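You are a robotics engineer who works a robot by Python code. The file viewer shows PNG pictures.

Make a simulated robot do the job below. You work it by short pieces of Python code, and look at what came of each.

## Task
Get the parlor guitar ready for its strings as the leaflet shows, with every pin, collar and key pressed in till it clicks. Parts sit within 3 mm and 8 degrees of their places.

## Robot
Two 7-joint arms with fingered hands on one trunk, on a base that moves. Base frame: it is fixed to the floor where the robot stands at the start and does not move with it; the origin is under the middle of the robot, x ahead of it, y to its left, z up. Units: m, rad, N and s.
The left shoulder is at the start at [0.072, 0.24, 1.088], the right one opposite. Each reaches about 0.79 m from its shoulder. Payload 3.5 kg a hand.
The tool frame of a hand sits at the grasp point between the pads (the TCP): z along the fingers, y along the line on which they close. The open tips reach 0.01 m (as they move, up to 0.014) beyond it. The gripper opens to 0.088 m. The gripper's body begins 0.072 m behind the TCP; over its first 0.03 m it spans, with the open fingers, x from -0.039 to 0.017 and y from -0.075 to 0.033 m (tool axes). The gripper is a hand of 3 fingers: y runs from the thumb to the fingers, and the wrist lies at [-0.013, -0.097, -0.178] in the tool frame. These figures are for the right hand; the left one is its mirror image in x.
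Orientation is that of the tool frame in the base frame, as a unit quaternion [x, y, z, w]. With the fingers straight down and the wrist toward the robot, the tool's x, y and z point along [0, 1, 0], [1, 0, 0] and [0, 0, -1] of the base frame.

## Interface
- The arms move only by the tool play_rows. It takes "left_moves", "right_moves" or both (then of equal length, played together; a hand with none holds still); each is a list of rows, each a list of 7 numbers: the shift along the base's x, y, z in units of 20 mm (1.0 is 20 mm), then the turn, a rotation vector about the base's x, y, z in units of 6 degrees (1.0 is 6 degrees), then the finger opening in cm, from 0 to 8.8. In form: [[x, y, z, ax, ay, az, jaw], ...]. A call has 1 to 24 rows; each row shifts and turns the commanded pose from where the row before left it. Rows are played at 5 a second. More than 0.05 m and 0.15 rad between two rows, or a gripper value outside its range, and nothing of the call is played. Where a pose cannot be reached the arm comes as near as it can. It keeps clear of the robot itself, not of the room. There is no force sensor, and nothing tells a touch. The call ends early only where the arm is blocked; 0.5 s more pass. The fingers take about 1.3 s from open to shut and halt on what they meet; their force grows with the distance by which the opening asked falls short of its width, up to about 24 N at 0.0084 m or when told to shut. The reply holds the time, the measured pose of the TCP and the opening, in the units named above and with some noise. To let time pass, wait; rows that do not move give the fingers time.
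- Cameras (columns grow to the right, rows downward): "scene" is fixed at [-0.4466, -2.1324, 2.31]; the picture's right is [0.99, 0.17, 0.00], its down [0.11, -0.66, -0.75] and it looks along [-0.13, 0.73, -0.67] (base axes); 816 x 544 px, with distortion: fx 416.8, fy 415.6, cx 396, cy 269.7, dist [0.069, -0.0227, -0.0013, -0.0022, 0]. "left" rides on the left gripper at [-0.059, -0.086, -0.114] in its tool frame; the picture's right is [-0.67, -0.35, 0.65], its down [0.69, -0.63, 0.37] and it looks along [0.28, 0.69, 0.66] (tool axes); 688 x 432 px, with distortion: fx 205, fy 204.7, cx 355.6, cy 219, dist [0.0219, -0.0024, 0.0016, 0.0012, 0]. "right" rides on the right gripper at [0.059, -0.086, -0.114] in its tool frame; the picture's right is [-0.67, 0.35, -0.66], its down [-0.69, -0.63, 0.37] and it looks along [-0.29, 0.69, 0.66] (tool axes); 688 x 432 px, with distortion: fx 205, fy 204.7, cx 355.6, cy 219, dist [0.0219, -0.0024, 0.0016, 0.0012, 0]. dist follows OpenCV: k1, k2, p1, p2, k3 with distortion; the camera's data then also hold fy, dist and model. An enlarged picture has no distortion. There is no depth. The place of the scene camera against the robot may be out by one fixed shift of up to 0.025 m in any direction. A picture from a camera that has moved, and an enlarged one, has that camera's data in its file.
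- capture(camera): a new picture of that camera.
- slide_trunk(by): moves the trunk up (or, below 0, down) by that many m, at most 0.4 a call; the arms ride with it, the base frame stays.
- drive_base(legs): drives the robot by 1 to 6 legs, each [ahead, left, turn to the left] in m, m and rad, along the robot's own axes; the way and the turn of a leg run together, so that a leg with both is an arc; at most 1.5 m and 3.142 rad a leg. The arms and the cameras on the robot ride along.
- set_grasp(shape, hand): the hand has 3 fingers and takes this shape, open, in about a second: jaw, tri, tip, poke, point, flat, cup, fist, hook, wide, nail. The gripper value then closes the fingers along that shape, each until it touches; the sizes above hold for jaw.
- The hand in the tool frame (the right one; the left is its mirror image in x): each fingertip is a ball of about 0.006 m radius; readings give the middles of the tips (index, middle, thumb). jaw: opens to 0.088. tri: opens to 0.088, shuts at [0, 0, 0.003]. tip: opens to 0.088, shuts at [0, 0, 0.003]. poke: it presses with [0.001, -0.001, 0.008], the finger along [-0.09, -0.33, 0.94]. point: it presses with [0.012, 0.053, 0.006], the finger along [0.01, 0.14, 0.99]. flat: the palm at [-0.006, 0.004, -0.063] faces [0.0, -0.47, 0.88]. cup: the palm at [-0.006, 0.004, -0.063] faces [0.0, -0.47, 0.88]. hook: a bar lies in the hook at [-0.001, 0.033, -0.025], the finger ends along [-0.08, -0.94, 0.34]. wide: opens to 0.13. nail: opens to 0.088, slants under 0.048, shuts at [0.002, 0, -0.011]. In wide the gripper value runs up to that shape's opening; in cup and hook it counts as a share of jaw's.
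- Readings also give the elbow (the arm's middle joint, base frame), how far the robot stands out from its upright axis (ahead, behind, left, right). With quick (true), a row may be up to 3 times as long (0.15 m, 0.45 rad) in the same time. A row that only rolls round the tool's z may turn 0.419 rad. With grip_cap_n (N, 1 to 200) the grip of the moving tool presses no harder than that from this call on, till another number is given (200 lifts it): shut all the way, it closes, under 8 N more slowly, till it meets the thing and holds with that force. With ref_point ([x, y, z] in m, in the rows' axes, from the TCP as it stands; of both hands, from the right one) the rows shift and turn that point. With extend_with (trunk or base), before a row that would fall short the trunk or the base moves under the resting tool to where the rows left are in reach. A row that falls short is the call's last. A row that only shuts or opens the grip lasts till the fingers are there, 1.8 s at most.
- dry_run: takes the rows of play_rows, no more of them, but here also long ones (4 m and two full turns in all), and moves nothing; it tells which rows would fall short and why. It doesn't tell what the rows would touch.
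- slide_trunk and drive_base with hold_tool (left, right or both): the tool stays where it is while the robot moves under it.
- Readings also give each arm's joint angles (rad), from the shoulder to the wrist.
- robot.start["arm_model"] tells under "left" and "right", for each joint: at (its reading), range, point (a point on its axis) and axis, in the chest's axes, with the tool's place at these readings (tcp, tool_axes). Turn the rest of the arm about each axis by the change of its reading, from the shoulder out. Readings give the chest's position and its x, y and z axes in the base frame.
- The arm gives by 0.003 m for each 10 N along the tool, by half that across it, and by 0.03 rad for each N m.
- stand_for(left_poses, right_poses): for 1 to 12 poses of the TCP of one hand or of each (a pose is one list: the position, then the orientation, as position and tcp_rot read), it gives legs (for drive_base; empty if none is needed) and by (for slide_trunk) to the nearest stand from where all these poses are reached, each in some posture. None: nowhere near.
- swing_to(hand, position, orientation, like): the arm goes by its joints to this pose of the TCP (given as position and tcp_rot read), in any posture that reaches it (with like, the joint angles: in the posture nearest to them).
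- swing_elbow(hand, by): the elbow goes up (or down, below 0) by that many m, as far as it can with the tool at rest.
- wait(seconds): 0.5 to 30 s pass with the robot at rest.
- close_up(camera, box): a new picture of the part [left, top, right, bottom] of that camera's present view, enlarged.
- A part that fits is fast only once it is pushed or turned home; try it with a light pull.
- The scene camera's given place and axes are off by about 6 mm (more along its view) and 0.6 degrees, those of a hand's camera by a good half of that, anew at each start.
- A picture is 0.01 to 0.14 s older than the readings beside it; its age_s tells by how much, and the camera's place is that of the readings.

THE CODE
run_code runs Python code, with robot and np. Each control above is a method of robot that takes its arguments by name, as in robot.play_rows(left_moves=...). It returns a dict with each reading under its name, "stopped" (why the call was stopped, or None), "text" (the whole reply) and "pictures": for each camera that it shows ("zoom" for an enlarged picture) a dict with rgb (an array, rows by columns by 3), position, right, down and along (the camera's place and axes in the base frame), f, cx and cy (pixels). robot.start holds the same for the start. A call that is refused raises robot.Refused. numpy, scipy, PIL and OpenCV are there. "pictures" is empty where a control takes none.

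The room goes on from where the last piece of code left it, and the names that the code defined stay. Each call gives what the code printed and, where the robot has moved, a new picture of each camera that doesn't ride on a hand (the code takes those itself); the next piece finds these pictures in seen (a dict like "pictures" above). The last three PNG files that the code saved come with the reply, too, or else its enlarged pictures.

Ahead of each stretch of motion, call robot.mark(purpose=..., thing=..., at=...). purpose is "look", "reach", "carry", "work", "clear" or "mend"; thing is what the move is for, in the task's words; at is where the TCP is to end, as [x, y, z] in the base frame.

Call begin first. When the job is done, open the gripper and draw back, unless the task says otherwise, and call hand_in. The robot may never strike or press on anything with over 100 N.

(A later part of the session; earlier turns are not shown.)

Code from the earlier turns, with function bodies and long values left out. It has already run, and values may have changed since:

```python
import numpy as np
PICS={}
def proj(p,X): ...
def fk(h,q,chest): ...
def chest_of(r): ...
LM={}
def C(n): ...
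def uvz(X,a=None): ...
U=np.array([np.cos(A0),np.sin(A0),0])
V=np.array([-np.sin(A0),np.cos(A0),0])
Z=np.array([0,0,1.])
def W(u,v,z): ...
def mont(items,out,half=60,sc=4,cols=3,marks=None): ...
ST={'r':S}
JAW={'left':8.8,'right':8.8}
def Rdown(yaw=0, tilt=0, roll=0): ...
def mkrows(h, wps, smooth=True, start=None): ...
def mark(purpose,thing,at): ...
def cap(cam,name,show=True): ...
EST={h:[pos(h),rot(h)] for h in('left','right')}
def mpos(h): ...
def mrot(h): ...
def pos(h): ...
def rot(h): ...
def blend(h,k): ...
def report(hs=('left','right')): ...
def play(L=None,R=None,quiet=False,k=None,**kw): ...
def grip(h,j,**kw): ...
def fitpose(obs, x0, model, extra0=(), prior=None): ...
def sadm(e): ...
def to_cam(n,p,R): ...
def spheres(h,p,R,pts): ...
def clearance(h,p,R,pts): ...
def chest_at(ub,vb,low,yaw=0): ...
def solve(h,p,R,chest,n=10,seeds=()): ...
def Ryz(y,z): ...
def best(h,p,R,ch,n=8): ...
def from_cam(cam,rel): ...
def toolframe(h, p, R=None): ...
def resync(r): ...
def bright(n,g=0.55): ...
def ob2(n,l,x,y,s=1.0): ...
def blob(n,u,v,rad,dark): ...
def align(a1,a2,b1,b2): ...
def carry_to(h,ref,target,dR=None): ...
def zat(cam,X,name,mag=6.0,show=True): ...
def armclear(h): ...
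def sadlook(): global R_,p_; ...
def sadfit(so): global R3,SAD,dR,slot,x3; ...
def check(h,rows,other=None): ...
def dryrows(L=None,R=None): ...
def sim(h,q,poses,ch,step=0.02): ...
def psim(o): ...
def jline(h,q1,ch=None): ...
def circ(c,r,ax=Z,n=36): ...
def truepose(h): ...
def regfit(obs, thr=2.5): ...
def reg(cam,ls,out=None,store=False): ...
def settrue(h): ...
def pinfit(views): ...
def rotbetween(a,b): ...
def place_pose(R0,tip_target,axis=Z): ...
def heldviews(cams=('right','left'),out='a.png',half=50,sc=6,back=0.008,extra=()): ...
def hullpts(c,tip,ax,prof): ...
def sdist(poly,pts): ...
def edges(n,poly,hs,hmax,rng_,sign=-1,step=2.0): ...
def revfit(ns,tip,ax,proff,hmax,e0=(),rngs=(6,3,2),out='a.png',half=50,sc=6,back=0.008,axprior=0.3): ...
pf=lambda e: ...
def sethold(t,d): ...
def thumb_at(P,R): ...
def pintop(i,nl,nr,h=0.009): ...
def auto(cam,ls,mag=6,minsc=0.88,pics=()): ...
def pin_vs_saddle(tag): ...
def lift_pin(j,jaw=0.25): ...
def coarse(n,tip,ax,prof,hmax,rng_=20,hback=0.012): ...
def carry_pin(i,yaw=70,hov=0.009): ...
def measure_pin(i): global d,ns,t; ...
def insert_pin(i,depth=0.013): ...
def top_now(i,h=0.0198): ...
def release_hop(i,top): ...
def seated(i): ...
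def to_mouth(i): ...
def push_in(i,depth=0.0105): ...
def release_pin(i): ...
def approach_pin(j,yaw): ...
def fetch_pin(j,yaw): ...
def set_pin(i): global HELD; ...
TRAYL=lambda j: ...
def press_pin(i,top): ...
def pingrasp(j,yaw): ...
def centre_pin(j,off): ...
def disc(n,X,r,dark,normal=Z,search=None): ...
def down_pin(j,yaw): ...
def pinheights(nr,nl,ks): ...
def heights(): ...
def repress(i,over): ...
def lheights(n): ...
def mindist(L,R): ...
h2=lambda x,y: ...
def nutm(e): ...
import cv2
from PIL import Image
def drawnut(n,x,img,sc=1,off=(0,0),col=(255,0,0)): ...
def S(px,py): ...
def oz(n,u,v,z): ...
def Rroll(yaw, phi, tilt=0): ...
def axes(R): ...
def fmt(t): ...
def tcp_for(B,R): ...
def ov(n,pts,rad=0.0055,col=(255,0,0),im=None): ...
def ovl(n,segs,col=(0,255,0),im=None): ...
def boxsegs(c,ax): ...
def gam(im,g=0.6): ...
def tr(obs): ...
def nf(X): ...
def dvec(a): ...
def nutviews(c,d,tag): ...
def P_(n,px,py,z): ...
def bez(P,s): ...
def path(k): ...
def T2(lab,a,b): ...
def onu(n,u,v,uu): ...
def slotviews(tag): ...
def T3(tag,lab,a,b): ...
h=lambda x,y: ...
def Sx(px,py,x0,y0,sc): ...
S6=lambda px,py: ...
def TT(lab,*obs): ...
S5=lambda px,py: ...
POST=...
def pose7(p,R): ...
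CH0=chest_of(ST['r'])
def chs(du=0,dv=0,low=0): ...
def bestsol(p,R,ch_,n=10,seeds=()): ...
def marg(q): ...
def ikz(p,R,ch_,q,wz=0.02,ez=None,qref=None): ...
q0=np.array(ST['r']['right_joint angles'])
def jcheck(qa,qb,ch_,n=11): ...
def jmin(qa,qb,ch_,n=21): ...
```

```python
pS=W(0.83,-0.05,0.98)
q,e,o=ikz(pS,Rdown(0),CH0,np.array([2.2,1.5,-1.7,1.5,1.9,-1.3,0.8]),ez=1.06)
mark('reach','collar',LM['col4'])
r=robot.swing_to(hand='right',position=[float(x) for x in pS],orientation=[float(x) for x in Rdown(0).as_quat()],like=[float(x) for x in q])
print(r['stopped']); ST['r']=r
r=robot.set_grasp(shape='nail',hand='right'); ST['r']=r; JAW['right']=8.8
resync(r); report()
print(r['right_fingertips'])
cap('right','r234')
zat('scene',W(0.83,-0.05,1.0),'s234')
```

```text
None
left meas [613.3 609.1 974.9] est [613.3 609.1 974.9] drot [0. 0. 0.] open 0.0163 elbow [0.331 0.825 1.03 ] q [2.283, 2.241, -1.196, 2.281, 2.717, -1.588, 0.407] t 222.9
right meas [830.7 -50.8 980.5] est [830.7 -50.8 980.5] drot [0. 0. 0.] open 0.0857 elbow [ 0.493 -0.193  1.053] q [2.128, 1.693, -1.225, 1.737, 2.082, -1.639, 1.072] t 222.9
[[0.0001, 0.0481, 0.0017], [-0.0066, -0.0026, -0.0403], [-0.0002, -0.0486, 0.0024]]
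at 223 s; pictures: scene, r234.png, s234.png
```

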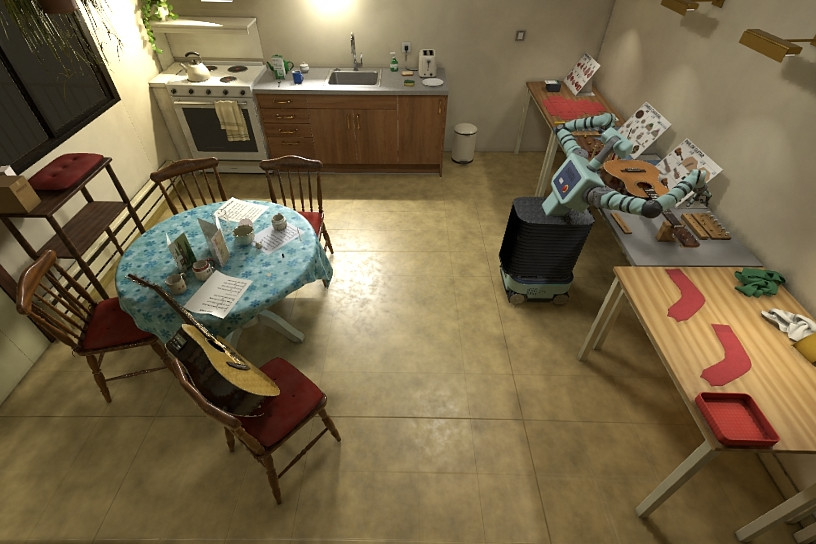

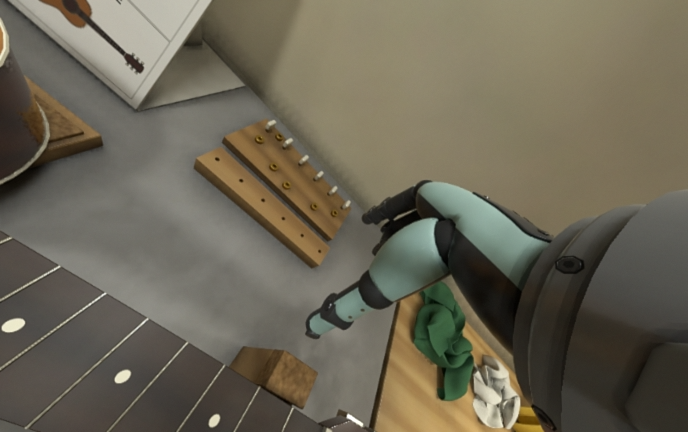

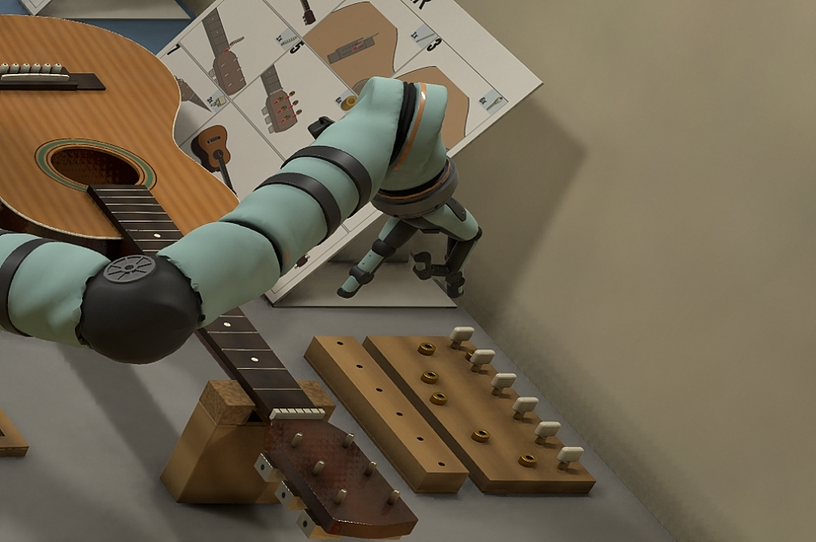

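```python
print(reg('right',['col0','col2','col3','col4','col5','th1','th4']))
print(truepose('right'))
q0=np.array(ST['r']['right_joint angles']); ch=chest_of(ST['r'])
pc=LM['col4'].copy()
rows=mkrows('right',[dict(p=pc+0.085*Z-0.05*U,R=Rdown(0),jaw=4.5),dict(p=pc+0.018*Z,jaw=2.8,v=0.02)])
print(len(rows),dryrows(None,rows)); psim(sim('right',q0,[(pc+0.085*Z-0.05*U,Rdown(0)),(pc+0.018*Z,Rdown(0)),(pc,Rdown(0))],ch))
print(np.round(rows,2))
```

```text
reg right ['th4'] max px 0.3 dropped [] [-2.  -1.2 -0.2] [ 0.07 -0.1   0.02]
[('r257', 'th4', (np.float64(352.9009872972965), np.float64(222.92761141061783)), array([342.8039, 216.6726]))]
(array([0.828 , 0.0823, 0.9797]), Rotation.from_matrix(array([[-0.159 ,  0.9873, -0.0036],
                            [ 0.9873,  0.159 ,  0.0043],
                            [ 0.0049, -0.0029, -1.    ]])))
every row is in reach
10 True
  err   0.0 clr   74 fore/head      margin 0.81 minq6 1.35 q [ 1.96  1.35 -1.28  1.36  1.83 -1.35  0.9 ] elbow [ 0.59 -0.15  1.02]
  err   0.0 clr   37 thumb/trays    margin 1.03 minq6 1.18 q [ 1.85  1.17 -1.29  1.1   1.75 -1.18  0.74] elbow [ 0.62 -0.12  0.99]
  err   0.0 clr   19 thumb/trays    margin 1.07 minq6 1.14 q [ 1.82  1.17 -1.3   1.11  1.73 -1.14  0.74] elbow [ 0.62 -0.12  0.98]
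[[ 0.7   0.23 -0.57 -0.   -0.   -0.    4.5 ]
 [ 1.4   0.46 -1.14 -0.01 -0.01 -0.    4.5 ]
 [ 1.4   0.46 -1.14 -0.01 -0.01 -0.    4.5 ]
 [ 1.4   0.46 -1.14 -0.01 -0.01 -0.    4.5 ]
 [ 0.95  0.27 -0.91 -0.   -0.   -0.    2.8 ]
 [ 0.49  0.08 -0.67  0.    0.    0.    2.8 ]
 [ 0.49  0.08 -0.67  0.    0.    0.    2.8 ]
 [ 0.49  0.08 -0.67  0.    0.    0.    2.8 ]
 [ 0.49  0.08 -0.67  0.    0.    0.    2.8 ]
 [ 0.25  0.04 -0.33  0.    0.    0.    2.8 ]]
at 223 s; pictures: scene, 1420_zoom.png, 1422_zoom.png, 1424_zoom.png
```

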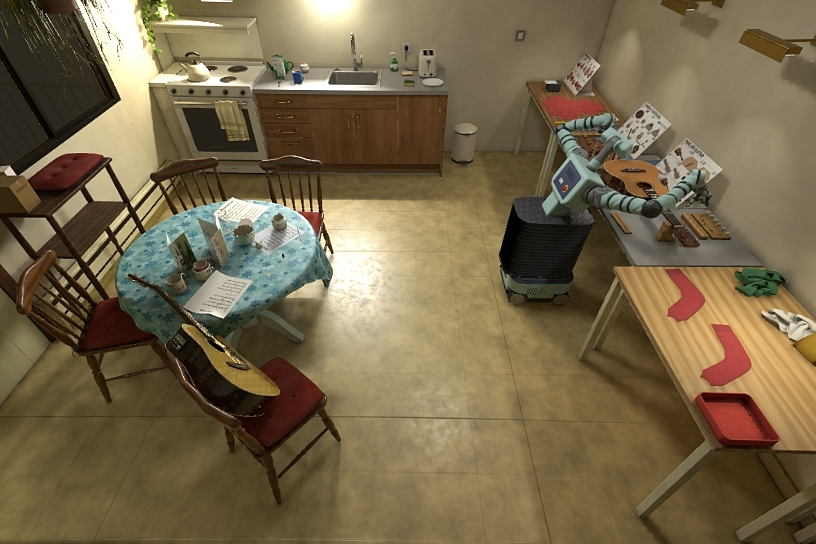

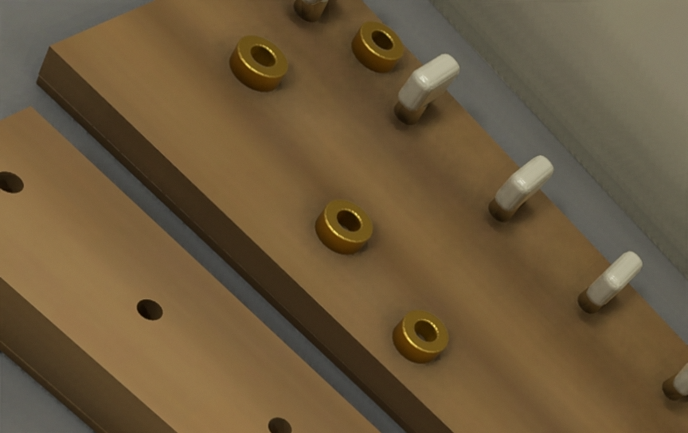

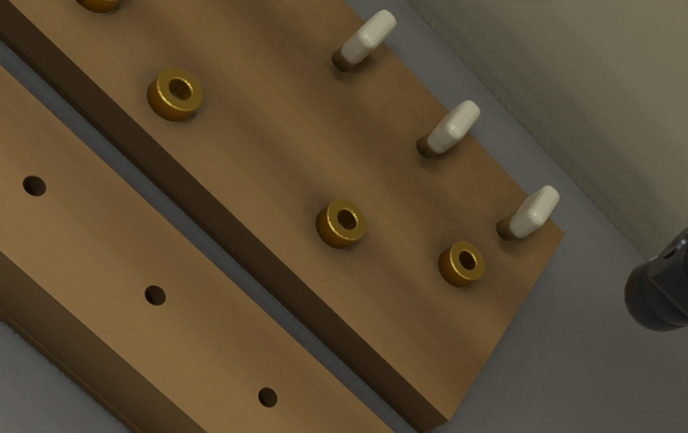

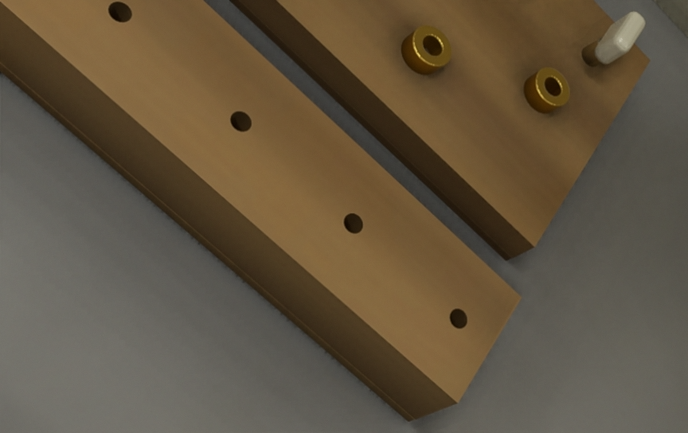

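```python
rows=mkrows('right',[dict(p=pc+0.10*Z-0.065*U,R=Rdown(0),jaw=4.5),dict(p=pc+0.045*Z-0.005*U,jaw=2.8,v=0.025)])
play(R=rows)
r=ST['r']; print(r['right_fingertips'],r['right_opening']); print(armclear('right'))
zat('right',pos('right')-0.008*Z,'r235',mag=5)
zat('scene',pos('right'),'s235',show=False)
uv=np.array(proj(C('s235'),pos('right'))).ravel()
mont([('s235',uv[0],uv[1])],'b.png',half=70,sc=6,cols=1)
```

```text
right meas [992.1 -30.7 849.2] est [992.1 -32.1 849.1] drot [-0.42 -0.21  0.24] open 0.028 elbow [ 0.614 -0.12   0.997] q [1.878, 1.21, -1.243, 1.145, 1.765, -1.267, 0.777] t 225.6
[[0.0014, 0.0205, -0.0106], [-0.0066, -0.0026, -0.0403], [0.0012, -0.0217, -0.0111]] 0.028
(np.float64(0.04938968492056332), 'fore/head')
at 226 s; pictures: scene, r235.png, b.png
```

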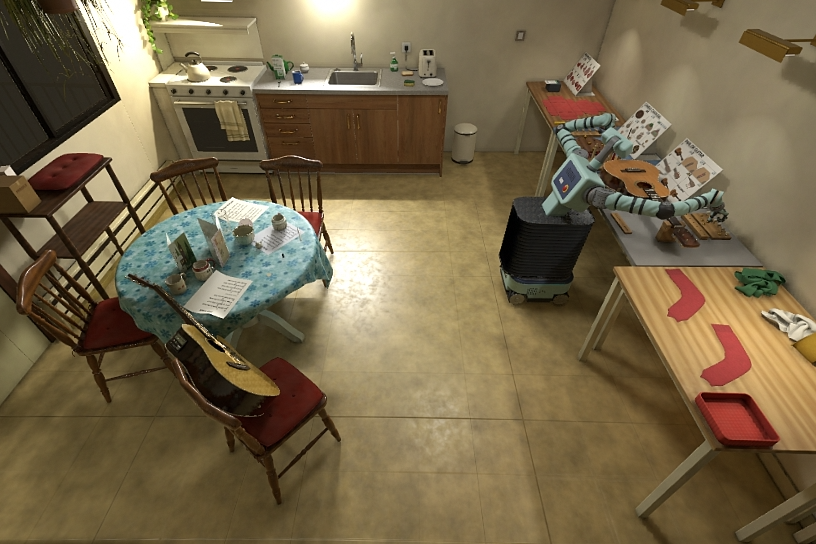

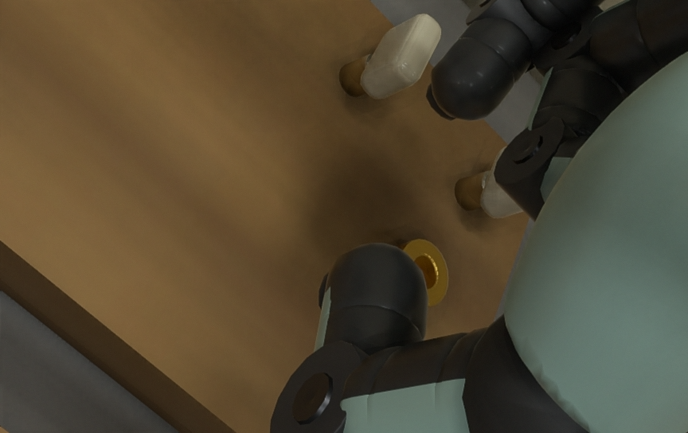

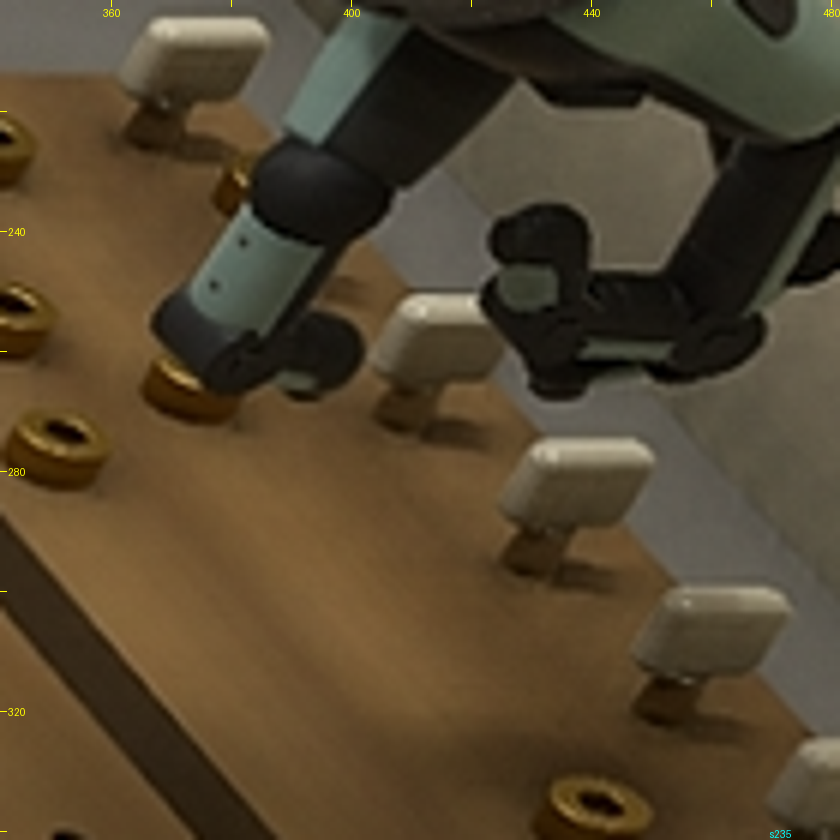

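```python
r=robot.set_grasp(shape='jaw',hand='right'); ST['r']=r; JAW['right']=8.8
rows=mkrows('right',[dict(p=pc+0.030*Z-0.002*U,R=Rdown(0),jaw=4.6,n=3),dict(p=pc+0.011*Z,jaw=2.6,n=3)])
play(R=rows)
r=ST['r']; print(r['right_fingertips'],r['right_opening']); print(armclear('right'))
zat('right',pc,'r236',mag=6)
zat('scene',pc,'s236',show=False)
uv=np.array(proj(C('s236'),pc)).ravel()
mont([('s236',uv[0],uv[1])],'b.png',half=60,sc=7,cols=1)
```

```text
right meas [995.5 -33.4 815.2] est [997.1 -32.1 815.1] drot [-0.01 -0.16 -0.4 ] open 0.027 elbow [ 0.615 -0.119  0.985] q [1.827, 1.187, -1.278, 1.126, 1.73, -1.169, 0.761] t 228.5
[[0.0048, 0.0188, 0.0027], [-0.0092, 0.0179, 0.0032], [0.0005, -0.0205, 0.0033]] 0.027
(np.float64(0.03280913932145148), 'thumb/trays')
at 229 s; pictures: scene, r236.png, b.png
```

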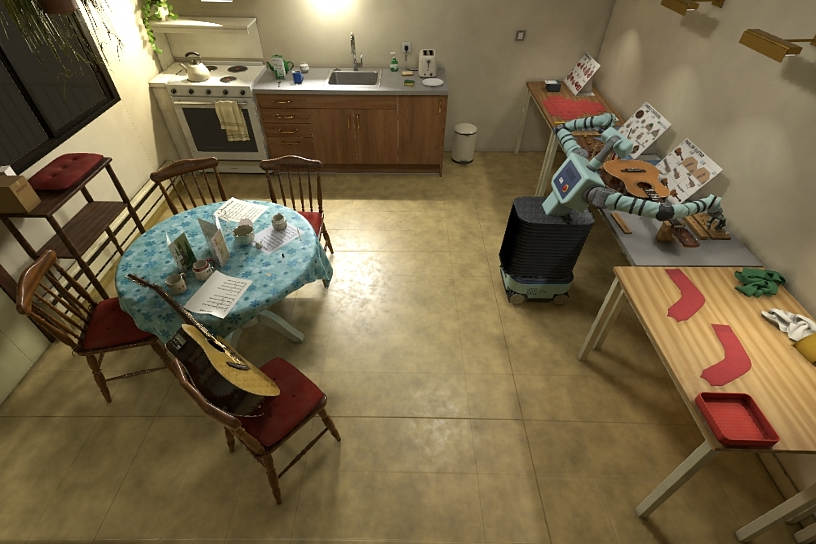

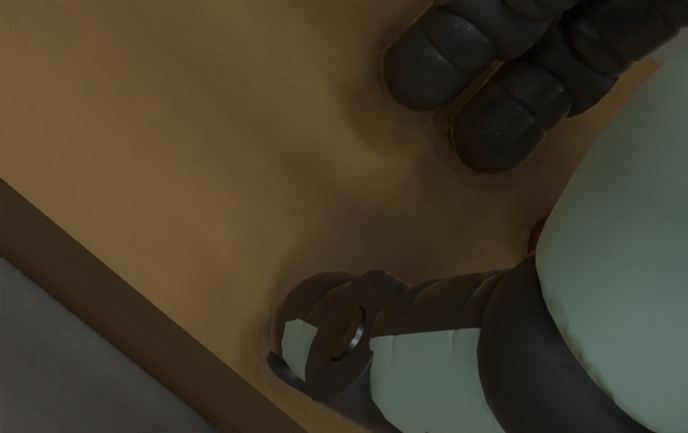

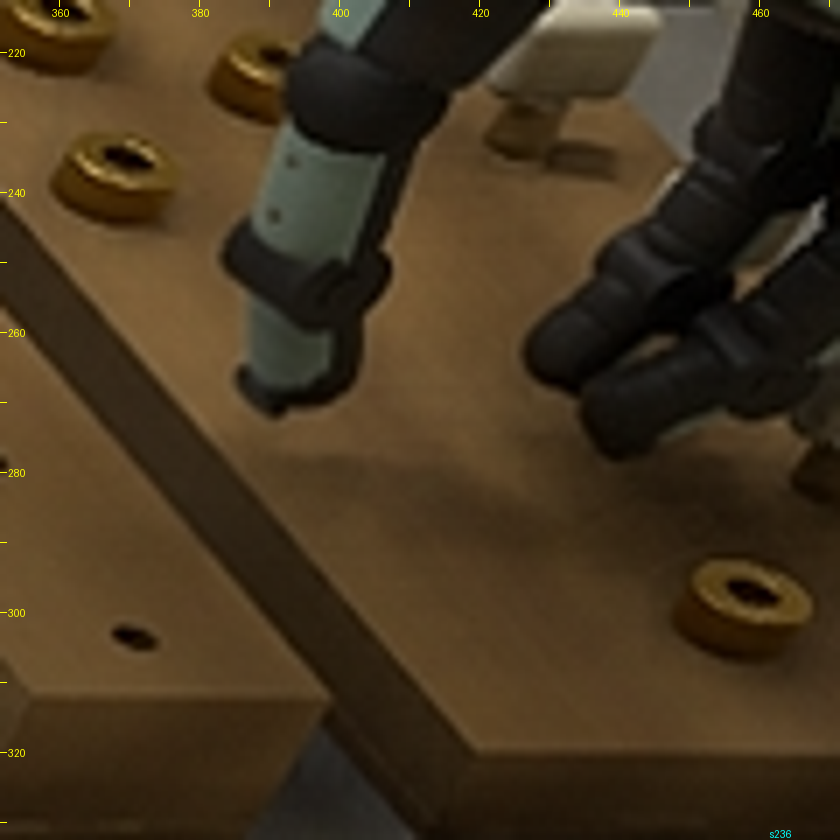

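```python
zat('scene',W(1.02,0.02,0.805),'s237',show=False)
uv=np.array(proj(C('s237'),W(1.02,0.02,0.805))).ravel(); xb,yb=int(round(uv[0]))-120,int(round(uv[1]))-120
mont([('s237',uv[0],uv[1])],'c.png',half=120,sc=5,cols=1)
cap('right','r237')
zat('right',W(1.01,0.05,0.803),'r238',mag=3)
```

```text
at 229 s; pictures: c.png, r237.png, r238.png
```

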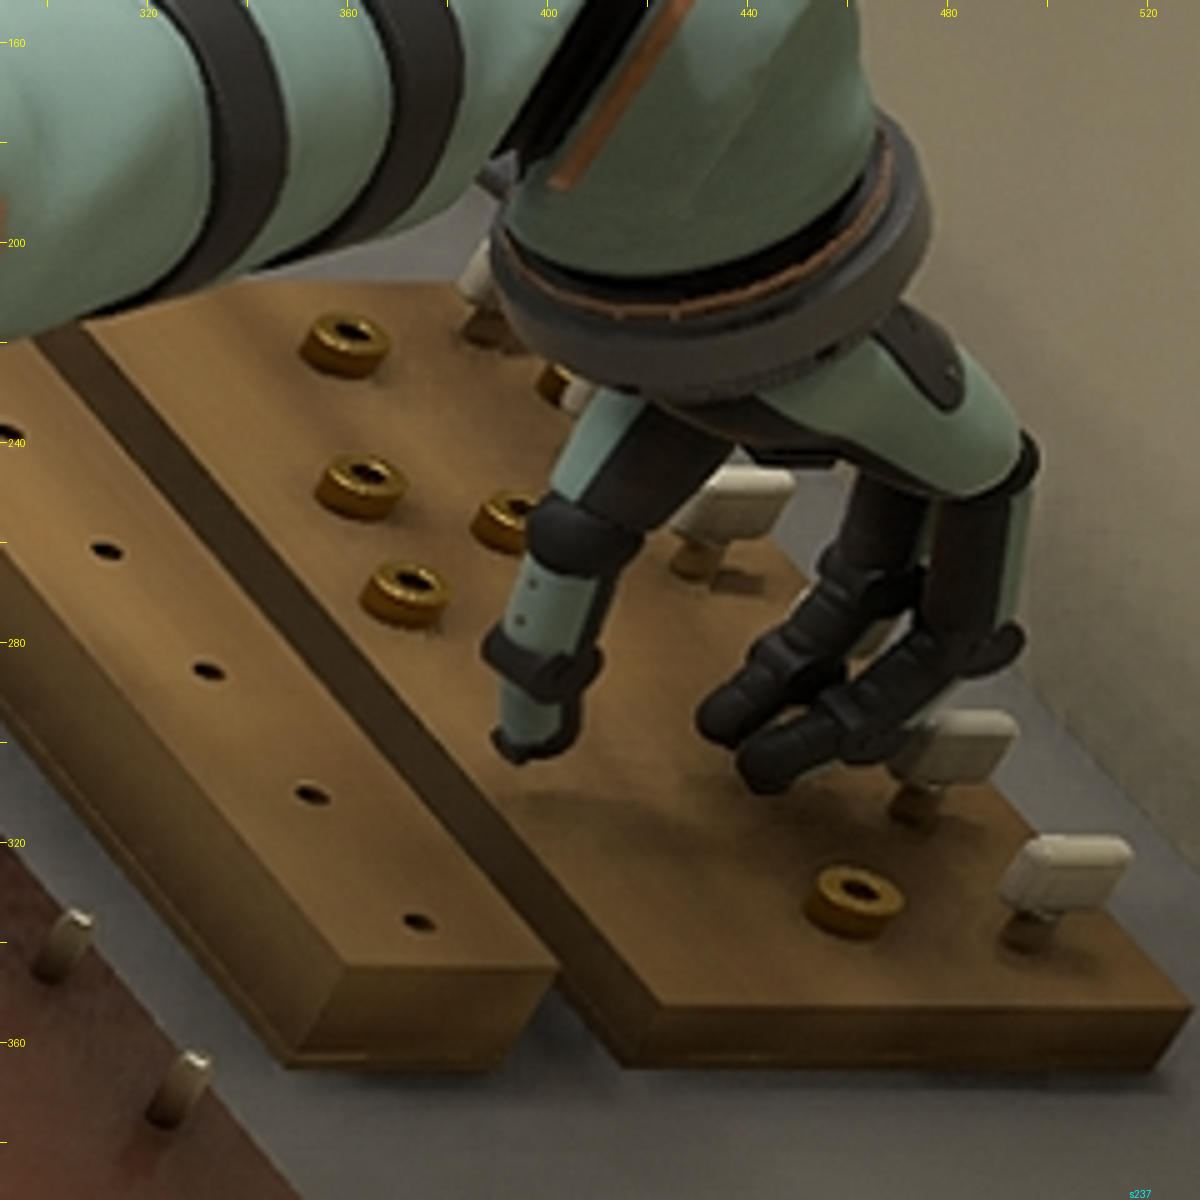

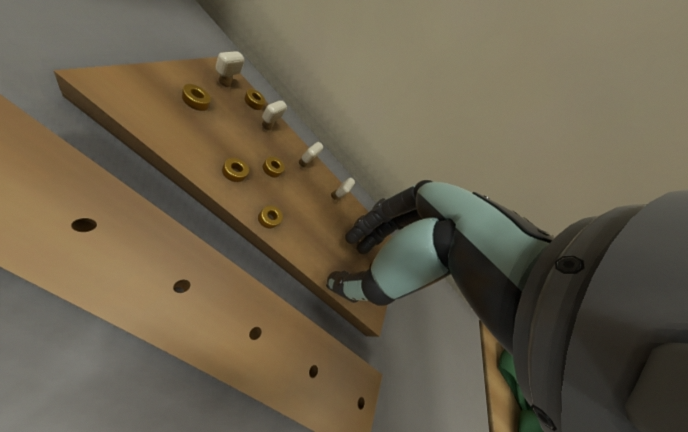

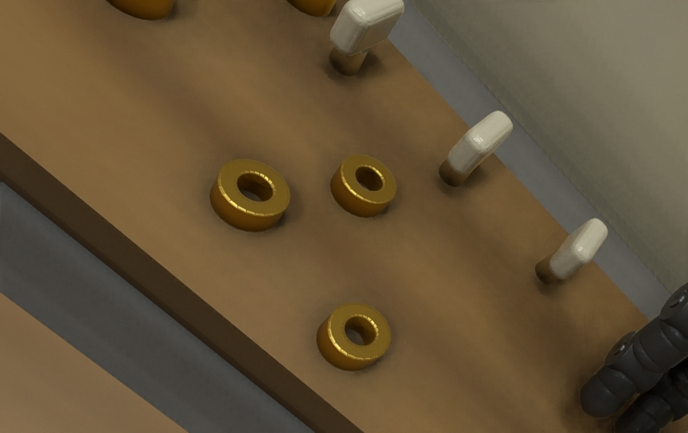

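```python
from scipy.ndimage import map_coordinates, gaussian_filter
from scipy.optimize import minimize
def projN(c,X):
    d=np.asarray(X)-np.array(c['position']); z=d@np.array(c['along'])
    return np.stack([c['cx']+c['f']*(d@np.array(c['right']))/z, c['cy']+c.get('fy',c['f'])*(d@np.array(c['down']))/z],-1)
c=C('r238'); print(projN(c,pc),proj(c,pc), c.get('dist'))
_G={}
def grads(n,sig):
    if (n,sig) not in _G:
        im=np.log(PICS[n]['rgb'].astype(float)+8)
        L=im.mean(2); Y=im[...,1]-im[...,2]; Rr=im[...,0]-im[...,1]
        chs_=[L,2.0*Y,2.5*Rr]
        _G[(n,sig)]=[(gaussian_filter(a,sig,order=(0,1))*sig,gaussian_filter(a,sig,order=(1,0))*sig) for a in chs_]
        if len(_G)>30: _G.pop(next(iter(_G)))
    return _G[(n,sig)]
def escore(n,curves,sig,cap_=0.12,per=False):
    c=C(n); G=grads(n,sig); tot=[]
    for P,w in curves:
        p=projN(c,P); t=np.gradient(p,axis=0); t/=np.linalg.norm(t,axis=1,keepdims=True)+1e-9
        s=0
        for gx,gy in G:
            s=s+(map_coordinates(gx,[p[:,1],p[:,0]],order=1)*(-t[:,1])+map_coordinates(gy,[p[:,1],p[:,0]],order=1)*t[:,0])**2
        tot.append(w*np.tanh(np.sqrt(s)/cap_))
    return np.concatenate(tot).mean()
def frame(ax):
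    e1=np.cross(V,ax); e1/=np.linalg.norm(e1); return e1,np.cross(ax,e1)
CR,CHH,CRI=0.00865,0.007,0.0041
def colcurves(n,top,ax=Z,R_=None,H=None,ri=None):
    R_=CR if R_ is None else R_; H=CHH if H is None else H; ri=CRI if ri is None else ri
    e1,e2=frame(ax); d=np.array(C(n)['position'])-top; a0=np.arctan2(d@e2,d@e1)
    ring=lambda r,h,a:top-h*ax+r*(np.cos(a)[:,None]*e1+np.sin(a)[:,None]*e2)
    far=ring(R_-0.0002,0.0002,a0+np.linspace(np.pi/2,1.5*np.pi,30)); low=ring(R_-0.0001,H-0.0003,a0+np.linspace(-np.pi/2,np.pi/2,30))
    hole=ring(ri,0.0002,a0+np.linspace(0,2*np.pi,30))
    hs=np.linspace(0.001,H-0.001,6)[:,None]
    s1=ring(R_,0,np.array([a0+np.pi/2]))-hs*ax; s2=ring(R_,0,np.array([a0-np.pi/2]))-hs*ax
    return [(far,1),(low,1),(hole,1),(s1,1),(s2,1)]
def drawc(n,curves,im=None,col=(0,255,0),sc=1,org=(0,0)):
    im=np.ascontiguousarray(gam(PICS[n]['rgb'],0.7)) if im is None else im
    for P,w in curves:
        p=(projN(C(n),P)-np.array(org)+0.5)*sc-0.5
        for q in p: cv2.circle(im,(int(round(q[0]*16)),int(round(q[1]*16))),14,col,-1,cv2.LINE_AA,4)
    return im
def fitcol(n,top,rng=0.004):
    c=C(n); px=c['f']/((top-np.array(c['position']))@np.array(c['along']))*0.001
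    g=np.arange(-rng,rng+1e-9,0.0007); sg=round(max(1.2,0.5*px),1)
    sc=[(escore(n,colcurves(n,top+a*U+b*V),sg),a,b) for a in g for b in g]
    _,a,b=max(sc)
    s2=round(max(1.0,0.2*px),1)
    o=minimize(lambda x:-escore(n,colcurves(n,top+0.001*(x[0]*U+x[1]*V)),s2),[a*1000,b*1000],method='Nelder-Mead',options=dict(xatol=0.02,fatol=1e-4,initial_simplex=np.array([[a*1000,b*1000],[a*1000+0.4,b*1000],[a*1000,b*1000+0.4]])))
    return top+0.001*(o.x[0]*U+o.x[1]*V),-o.fun
LM['col4']=W(1.021,0.053,0.8043)
im=None
for k in (2,3,4):
    X,s=fitcol('r238',LM['col%d'%k],0.006); print(k,np.round(uvz(X)*1000,1),np.round(uvz(LM['col%d'%k])*1000,1),round(s,2))
    im=drawc('r238',colcurves('r238',X),im)
Image.fromarray(im).resize((1376,864),Image.LANCZOS).save('a.png')
for k in (0,2,3,4,5):
    X,s=fitcol('s237',LM['col%d'%k],0.005); print('scene',k,np.round(uvz(X)*1000,1),round(s,2))
```

```text
[559.7713 471.8937] [[559.7713 471.8937]] None
2 [1000.3   63.8  804. ] [997.1  65.1 804. ] 0.47
3 [989.9  26.9 804.1] [987.8  28.8 804.1] 0.44
4 [1025.3   51.2  804.3] [1021.    53.   804.3] 0.5
scene 0 [1019.1  113.7  803.8] 0.88
scene 2 [997.2  64.5 804. ] 0.88
scene 3 [987.7  28.3 804.1] 0.85
scene 4 [1024.3   51.8  804.3] 0.8
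scene 5 [1021.8  -70.9  804.1] 0.9
at 229 s; pictures: a.png
```

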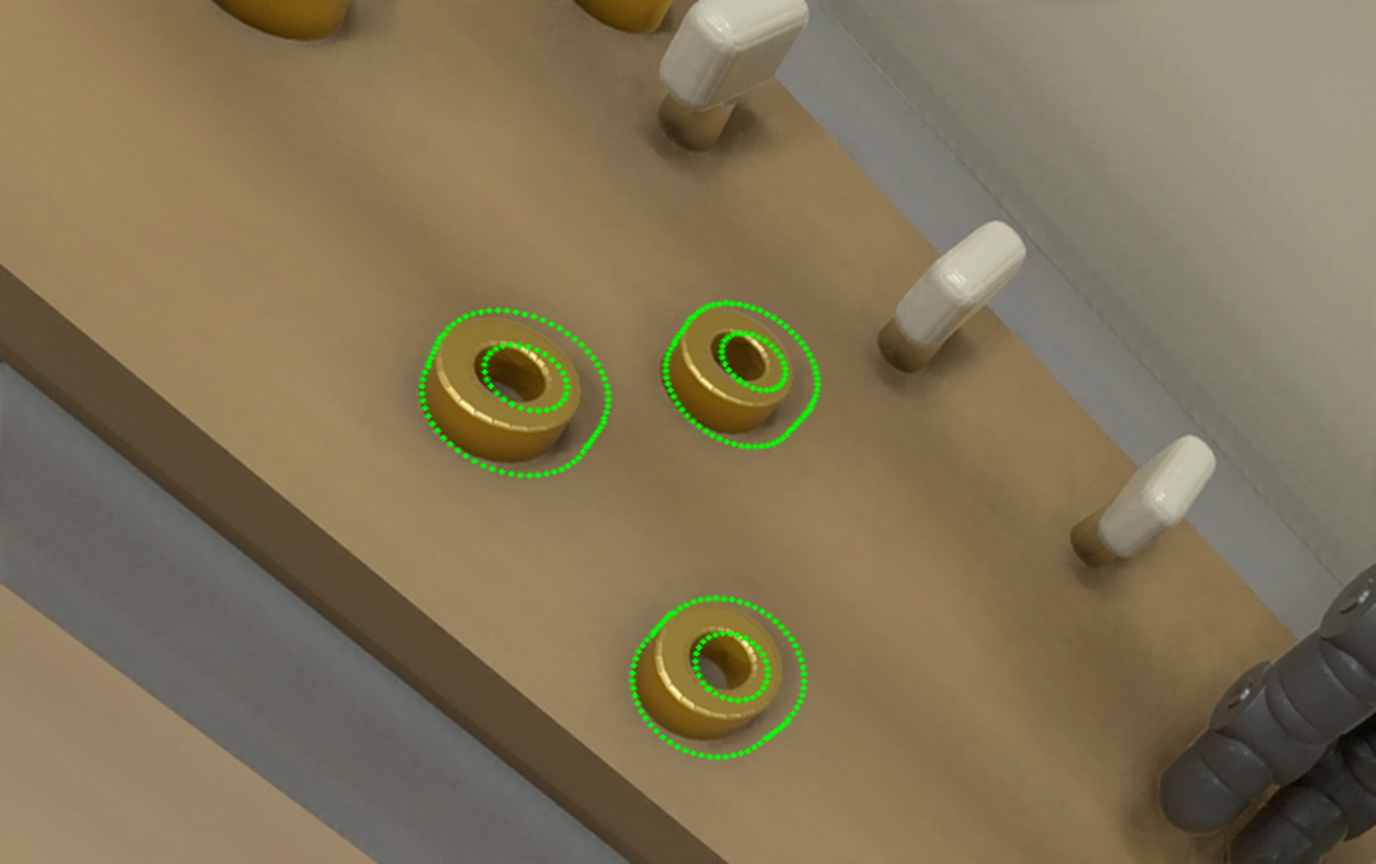

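```python
for n,k in (('r238',2),('r238',3),('r238',4)):
    top=LM['col%d'%k] if k!=4 else W(1.0243,0.0518,0.8042)
    best_=None
    for sg in (2.0,1.0):
        f=lambda x:-escore(n,colcurves(n,top+0.001*(x[0]*U+x[1]*V),Z,x[2]/1000,x[3]/1000,x[4]/1000),sg)
        x0_=np.array([0.8,-0.3,7.5,6.5,3.5]) if best_ is None else best_
        o=minimize(f,x0_,method='Nelder-Mead',options=dict(initial_simplex=np.vstack([x0_,x0_+0.5*np.eye(5)]),xatol=0.02,fatol=1e-4,maxfev=1500)); best_=o.x
    print(k,np.round(o.x,2),round(-o.fun,2))
    im=drawc(n,colcurves(n,top+0.001*(o.x[0]*U+o.x[1]*V),Z,*(o.x[2:]/1000)),None if k==2 else im)
Image.fromarray(im[120:400,180:440]).resize((1040,1120),Image.LANCZOS).save('a.png')
```

```text
2 [ 2.   -0.09  7.1   7.57  3.42] 0.98
3 [ 1.8  -0.54  7.06  8.    3.53] 0.99
4 [-0.29  1.02  6.98  7.83  3.3 ] 0.99
at 229 s; pictures: a.png
```

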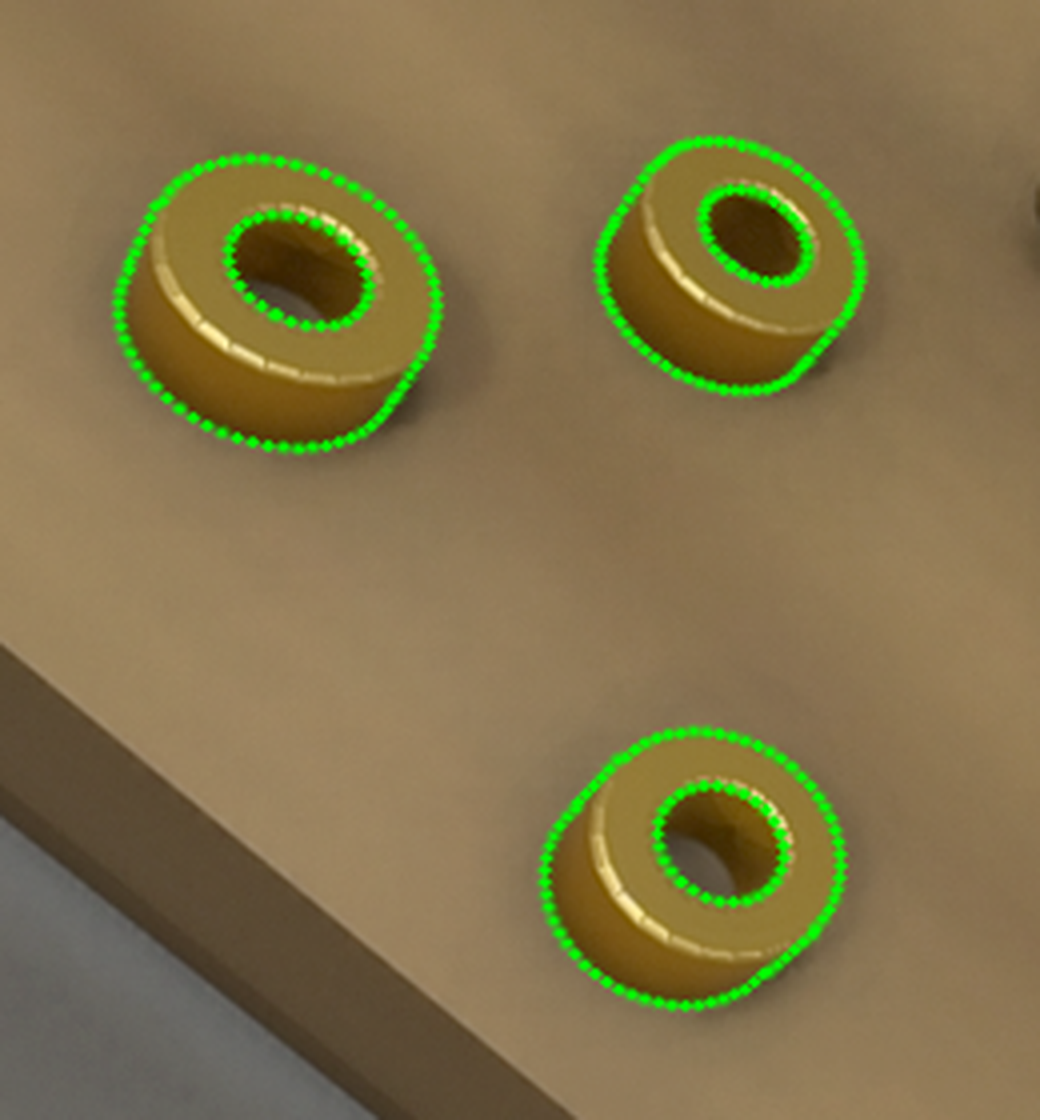

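```python
CR,CHH,CRI=0.00705,0.0076,0.0034
print(type(EST),EST['right'] if 'right' in EST else EST)
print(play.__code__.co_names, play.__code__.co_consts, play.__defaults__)
for k in (0,2,3,4,5):
    X,s=fitcol('s237',LM['col%d'%k],0.005); print('scene',k,np.round(uvz(X)*1000,1),np.round(uvz(LM['col%d'%k])*1000,1),round(s,2))
    if k in (4,5): LM['col%d'%k]=X
for k in (0,2,3,4,5):
    X,s=fitcol('s232',LM['col%d'%k] if k!=4 else W(0.997,-0.0325,0.8043),0.004); print('scene before',k,np.round(uvz(X)*1000,1),round(s,2))
for k in (2,3,4):
    X,s=fitcol('r238',LM['col%d'%k],0.004); print('hand',k,np.round(uvz(X)*1000,1),np.round(uvz(X-LM['col%d'%k])*1000,1),round(s,2))
print(np.round(uvz(np.array(C('r238')['position']))*1000,1), np.round(uvz(np.array(C('r236')['position']))*1000,1),np.round(uvz(np.array(C('r237')['position']))*1000,1))
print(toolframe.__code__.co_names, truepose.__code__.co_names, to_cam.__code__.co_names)
```

```text
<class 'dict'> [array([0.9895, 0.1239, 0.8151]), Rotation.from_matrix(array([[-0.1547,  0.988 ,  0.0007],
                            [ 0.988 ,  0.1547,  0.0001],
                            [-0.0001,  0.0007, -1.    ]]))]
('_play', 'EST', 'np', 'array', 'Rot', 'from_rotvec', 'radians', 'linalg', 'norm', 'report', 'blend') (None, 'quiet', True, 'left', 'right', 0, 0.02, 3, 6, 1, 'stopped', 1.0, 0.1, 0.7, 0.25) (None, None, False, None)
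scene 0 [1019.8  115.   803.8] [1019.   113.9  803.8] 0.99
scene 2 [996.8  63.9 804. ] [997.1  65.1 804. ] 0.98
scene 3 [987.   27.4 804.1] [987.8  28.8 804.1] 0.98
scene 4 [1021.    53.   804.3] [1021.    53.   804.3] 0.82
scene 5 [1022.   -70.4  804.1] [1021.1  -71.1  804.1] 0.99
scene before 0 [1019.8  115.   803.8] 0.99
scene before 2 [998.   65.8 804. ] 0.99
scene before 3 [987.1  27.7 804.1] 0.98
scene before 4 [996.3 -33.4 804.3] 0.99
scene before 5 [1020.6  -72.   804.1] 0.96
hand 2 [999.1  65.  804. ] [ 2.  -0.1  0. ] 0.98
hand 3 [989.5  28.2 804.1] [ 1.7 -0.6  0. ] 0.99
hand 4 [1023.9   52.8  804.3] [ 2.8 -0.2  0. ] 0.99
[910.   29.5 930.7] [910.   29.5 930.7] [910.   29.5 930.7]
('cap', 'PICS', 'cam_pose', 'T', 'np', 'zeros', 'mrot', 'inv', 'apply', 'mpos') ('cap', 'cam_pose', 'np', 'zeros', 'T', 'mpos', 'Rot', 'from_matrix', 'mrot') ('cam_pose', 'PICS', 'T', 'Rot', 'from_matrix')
at 229 s; pictures: none, as the robot has not moved
```

```python
LM['col4']=W(1.02205,0.05315,0.8042); LM['col5']=W(1.0215,-0.0709,0.8042)
def fitcol(n,top,rng=0.004,ax=Z):
    c=C(n); px=c['f']/((top-np.array(c['position']))@np.array(c['along']))*0.001
    g=np.arange(-rng,rng+1e-9,0.0007); sg=round(max(1.2,0.5*px),1)
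    sc=[(escore(n,colcurves(n,top+a*U+b*V,ax),sg,0.3),a,b) for a in g for b in g]
    _,a,b=max(sc)
    s2=round(max(1.0,0.2*px),1)
    o=minimize(lambda x:-escore(n,colcurves(n,top+0.001*(x[0]*U+x[1]*V),ax),s2,0.35),[a*1000,b*1000],method='Nelder-Mead',options=dict(xatol=0.02,fatol=1e-4,initial_simplex=np.array([[a*1000,b*1000],[a*1000+0.4,b*1000],[a*1000,b*1000+0.4]])))
    return top+0.001*(o.x[0]*U+o.x[1]*V),-o.fun
def mm(X): return np.round(uvz(X)*1000,1)
EST['right'][0]=mpos('right')-(0.00185*U-0.00035*V); EST['right'][0][2]=0.8151
print(mm(pos('right')))
CNT=[300]
def nn(p): CNT[0]+=1; return p+str(CNT[0])
def seecol(top,rng=0.004,out='a.png',scene=True):
    n=nn('r'); zat('right',top,n,mag=6,show=False)
    X,s=fitcol(n,top,rng)
    im=drawc(n,colcurves(n,X))
    if scene:
        m=nn('s'); zat('scene',top,m,show=False); uv=projN(C(m),top); a,b=int(uv[0]),int(uv[1])
        cr=np.array(Image.fromarray(gam(PICS[m]['rgb'][b-54:b+54,a-60:a+60],0.7)).resize((480,432),Image.LANCZOS))
        im=np.hstack([im,cr])
    Image.fromarray(im).save(out)
    rel=mrot('right').inv().apply(X-mpos('right'))
    print('collar',mm(X),'score',round(s,2),'in tool',np.round(rel*1000,1))
    return X,n
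pc=LM['col3'].copy()
GJ=np.array([-0.0005,0.0013,0])
tgt=pc-Rdown(0).apply(GJ); tgt[2]=0.8135
mark('reach','collar',tgt-0.009*Z)
rows=mkrows('right',[dict(p=(pos('right')+tgt)/2+0.004*Z,R=Rdown(0),jaw=2.1,n=2),dict(p=tgt,n=3)])
play(R=rows); print(armclear('right'),ST['r']['right_fingertips'])
X,n=seecol(pc)
```

```text
[993.7 -33.1 815.1]
right meas [988.3  29.2 813.7] est [986.5  29.3 813.5] drot [-0.09 -0.07 -0.4 ] open 0.0202 elbow [ 0.627 -0.105  0.993] q [1.864, 1.136, -1.306, 1.251, 1.644, -1.222, 0.986] t 230.1
(np.float64(0.031725696101705295), 'thumb/trays') [[0.0049, 0.0156, 0.0023], [-0.0103, 0.0174, 0.0028], [-0.0006, -0.0165, 0.0035]]
Traceback (most recent call last):
  File "code175", line 33, in <module>
    X,n=seecol(pc)
        ~~~~~~^^^^
  File "code175", line 22, in seecol
    im=np.hstack([im,cr])
ValueError: all the input array dimensions except for the concatenation axis must match exactly, but along dimension 0, the array at index 0 has size 433 and the array at index 1 has size 432
at 230 s; pictures: scene, 1448_zoom.png, 1450_zoom.png
```

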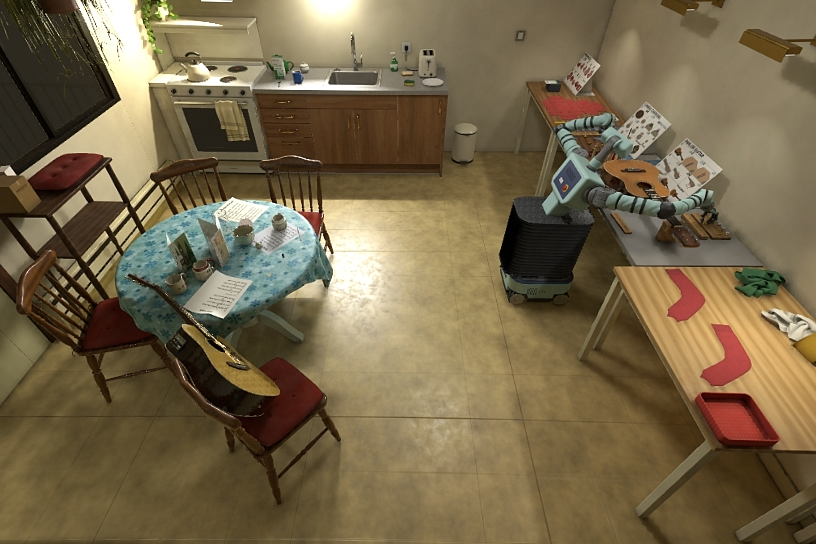

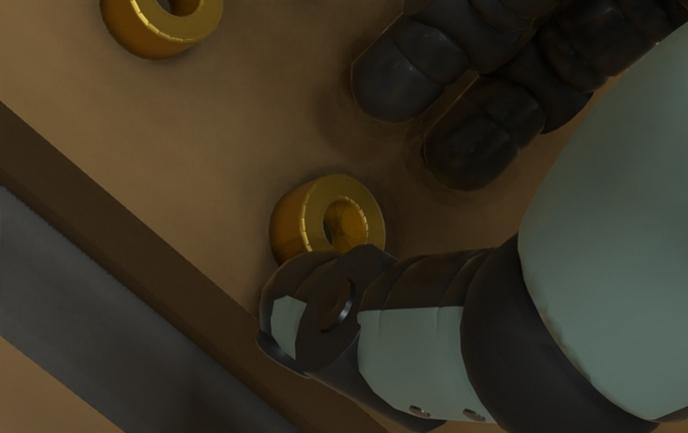

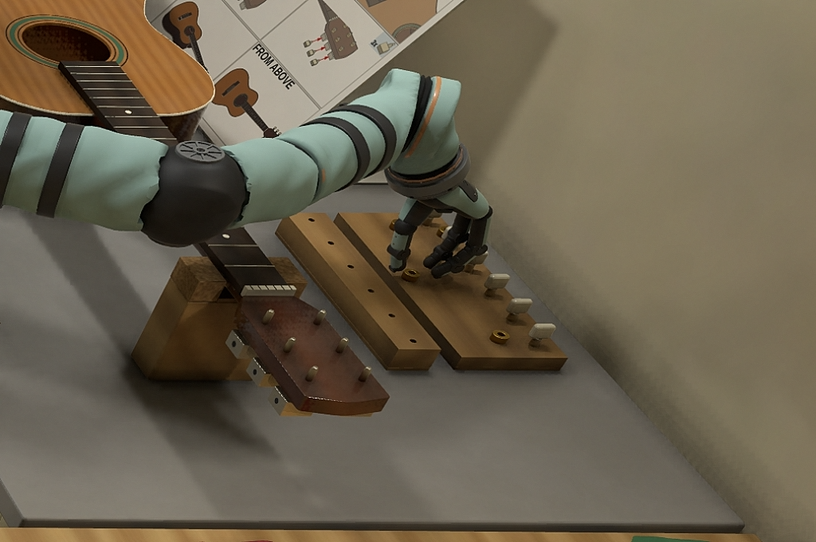

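```python
def seecol(top,rng=0.004,out='a.png',scene=True,ax=Z):
    n=nn('r'); zat('right',top,n,mag=6,show=False)
    X,s=fitcol(n,top,rng,ax)
    im=drawc(n,colcurves(n,X,ax))[:432]
    if scene:
        m=nn('s'); zat('scene',top,m,show=False); uv=projN(C(m),top); a,b=int(uv[0]),int(uv[1])
        cr=np.array(Image.fromarray(gam(PICS[m]['rgb'][b-36:b+36,a-48:a+48],0.7)).resize((576,432),Image.LANCZOS))
        im=np.hstack([im,cr])
    Image.fromarray(im).save(out)
    rel=mrot('right').inv().apply(X-mpos('right'))
    print('collar',mm(X),'score',round(s,2),'in tool',np.round(rel*1000,1))
    return X,n
X,n=seecol(pc)
print(mm(oz(n,100,182,0.797)),mm(oz(n,200,270,0.797)))
```

```text
collar [986.9  28.  804.1] score 0.59 in tool [-1.1 -1.4  9.6]
[973.3  56.3 797. ] [972.9  39.6 797. ]
at 230 s; pictures: a.png
```

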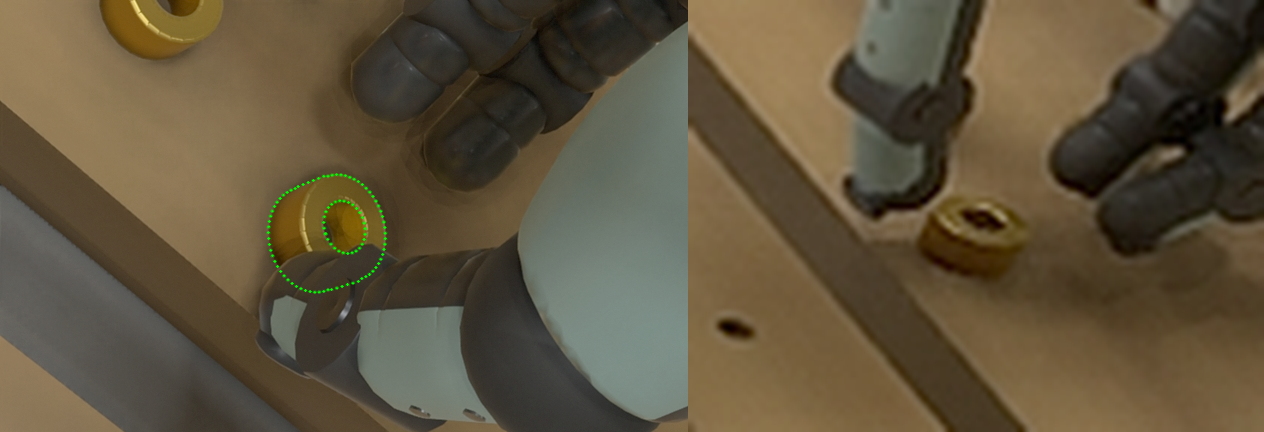

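```python
rel=mrot('right').inv().apply(X-mpos('right'))
d=mrot('right').apply(np.array([rel[0]-GJ[0],rel[1]-GJ[1],0])); d[2]=0
dz=-(rel[2]+0.0075-0.0074)
rows=mkrows('right',[dict(d=d+0.4*dz*Z,n=1),dict(d=0.6*dz*Z,n=2),dict(d=0*Z,jaw=0.5,n=1),dict(d=0*Z,n=1)],smooth=False)
play(R=rows,grip_cap_n=5)
print(ST['r']['right_fingertips'],ST['r']['right_opening'])
X,n=seecol(X,out='a.png')
mark('carry','collar',POST['n0'])
rows=mkrows('right',[dict(d=0.005*Z,n=1),dict(d=0.012*Z,n=1)],smooth=False)
play(R=rows)
print(ST['r']['right_fingertips'],ST['r']['right_opening'])
X2,n=seecol(X+0.017*Z,out='b.png')
```

```text
right meas [987.5  29.7 805.1] est [984.2  28.6 803.8] drot [0.03 0.18 0.02] open 0.0118 elbow [ 0.627 -0.104  0.983] q [1.847, 1.136, -1.302, 1.258, 1.637, -1.206, 0.979] t 232.3
[[0.0049, 0.0111, 0.0038], [-0.0089, 0.011, 0.003], [0.0004, -0.0079, 0.0022]] 0.0118
collar [990.8  27.6 804.1] score 0.39 in tool [-2.1  3.3  1. ]
right meas [986.7  29.5 821. ] est [985.   28.9 821.1] drot [0.11 0.21 0.18] open 0.012 elbow [ 0.622 -0.106  0.991] q [1.869, 1.145, -1.293, 1.257, 1.667, -1.244, 0.974] t 233.2
[[0.0038, 0.0118, 0.0039], [-0.0089, 0.011, 0.003], [0.0002, -0.0107, 0.0015]] 0.012
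collar [987.6  27.8 821.1] score 0.41 in tool [-1.7  0.9 -0.1]
at 233 s; pictures: scene, a.png, b.png
```

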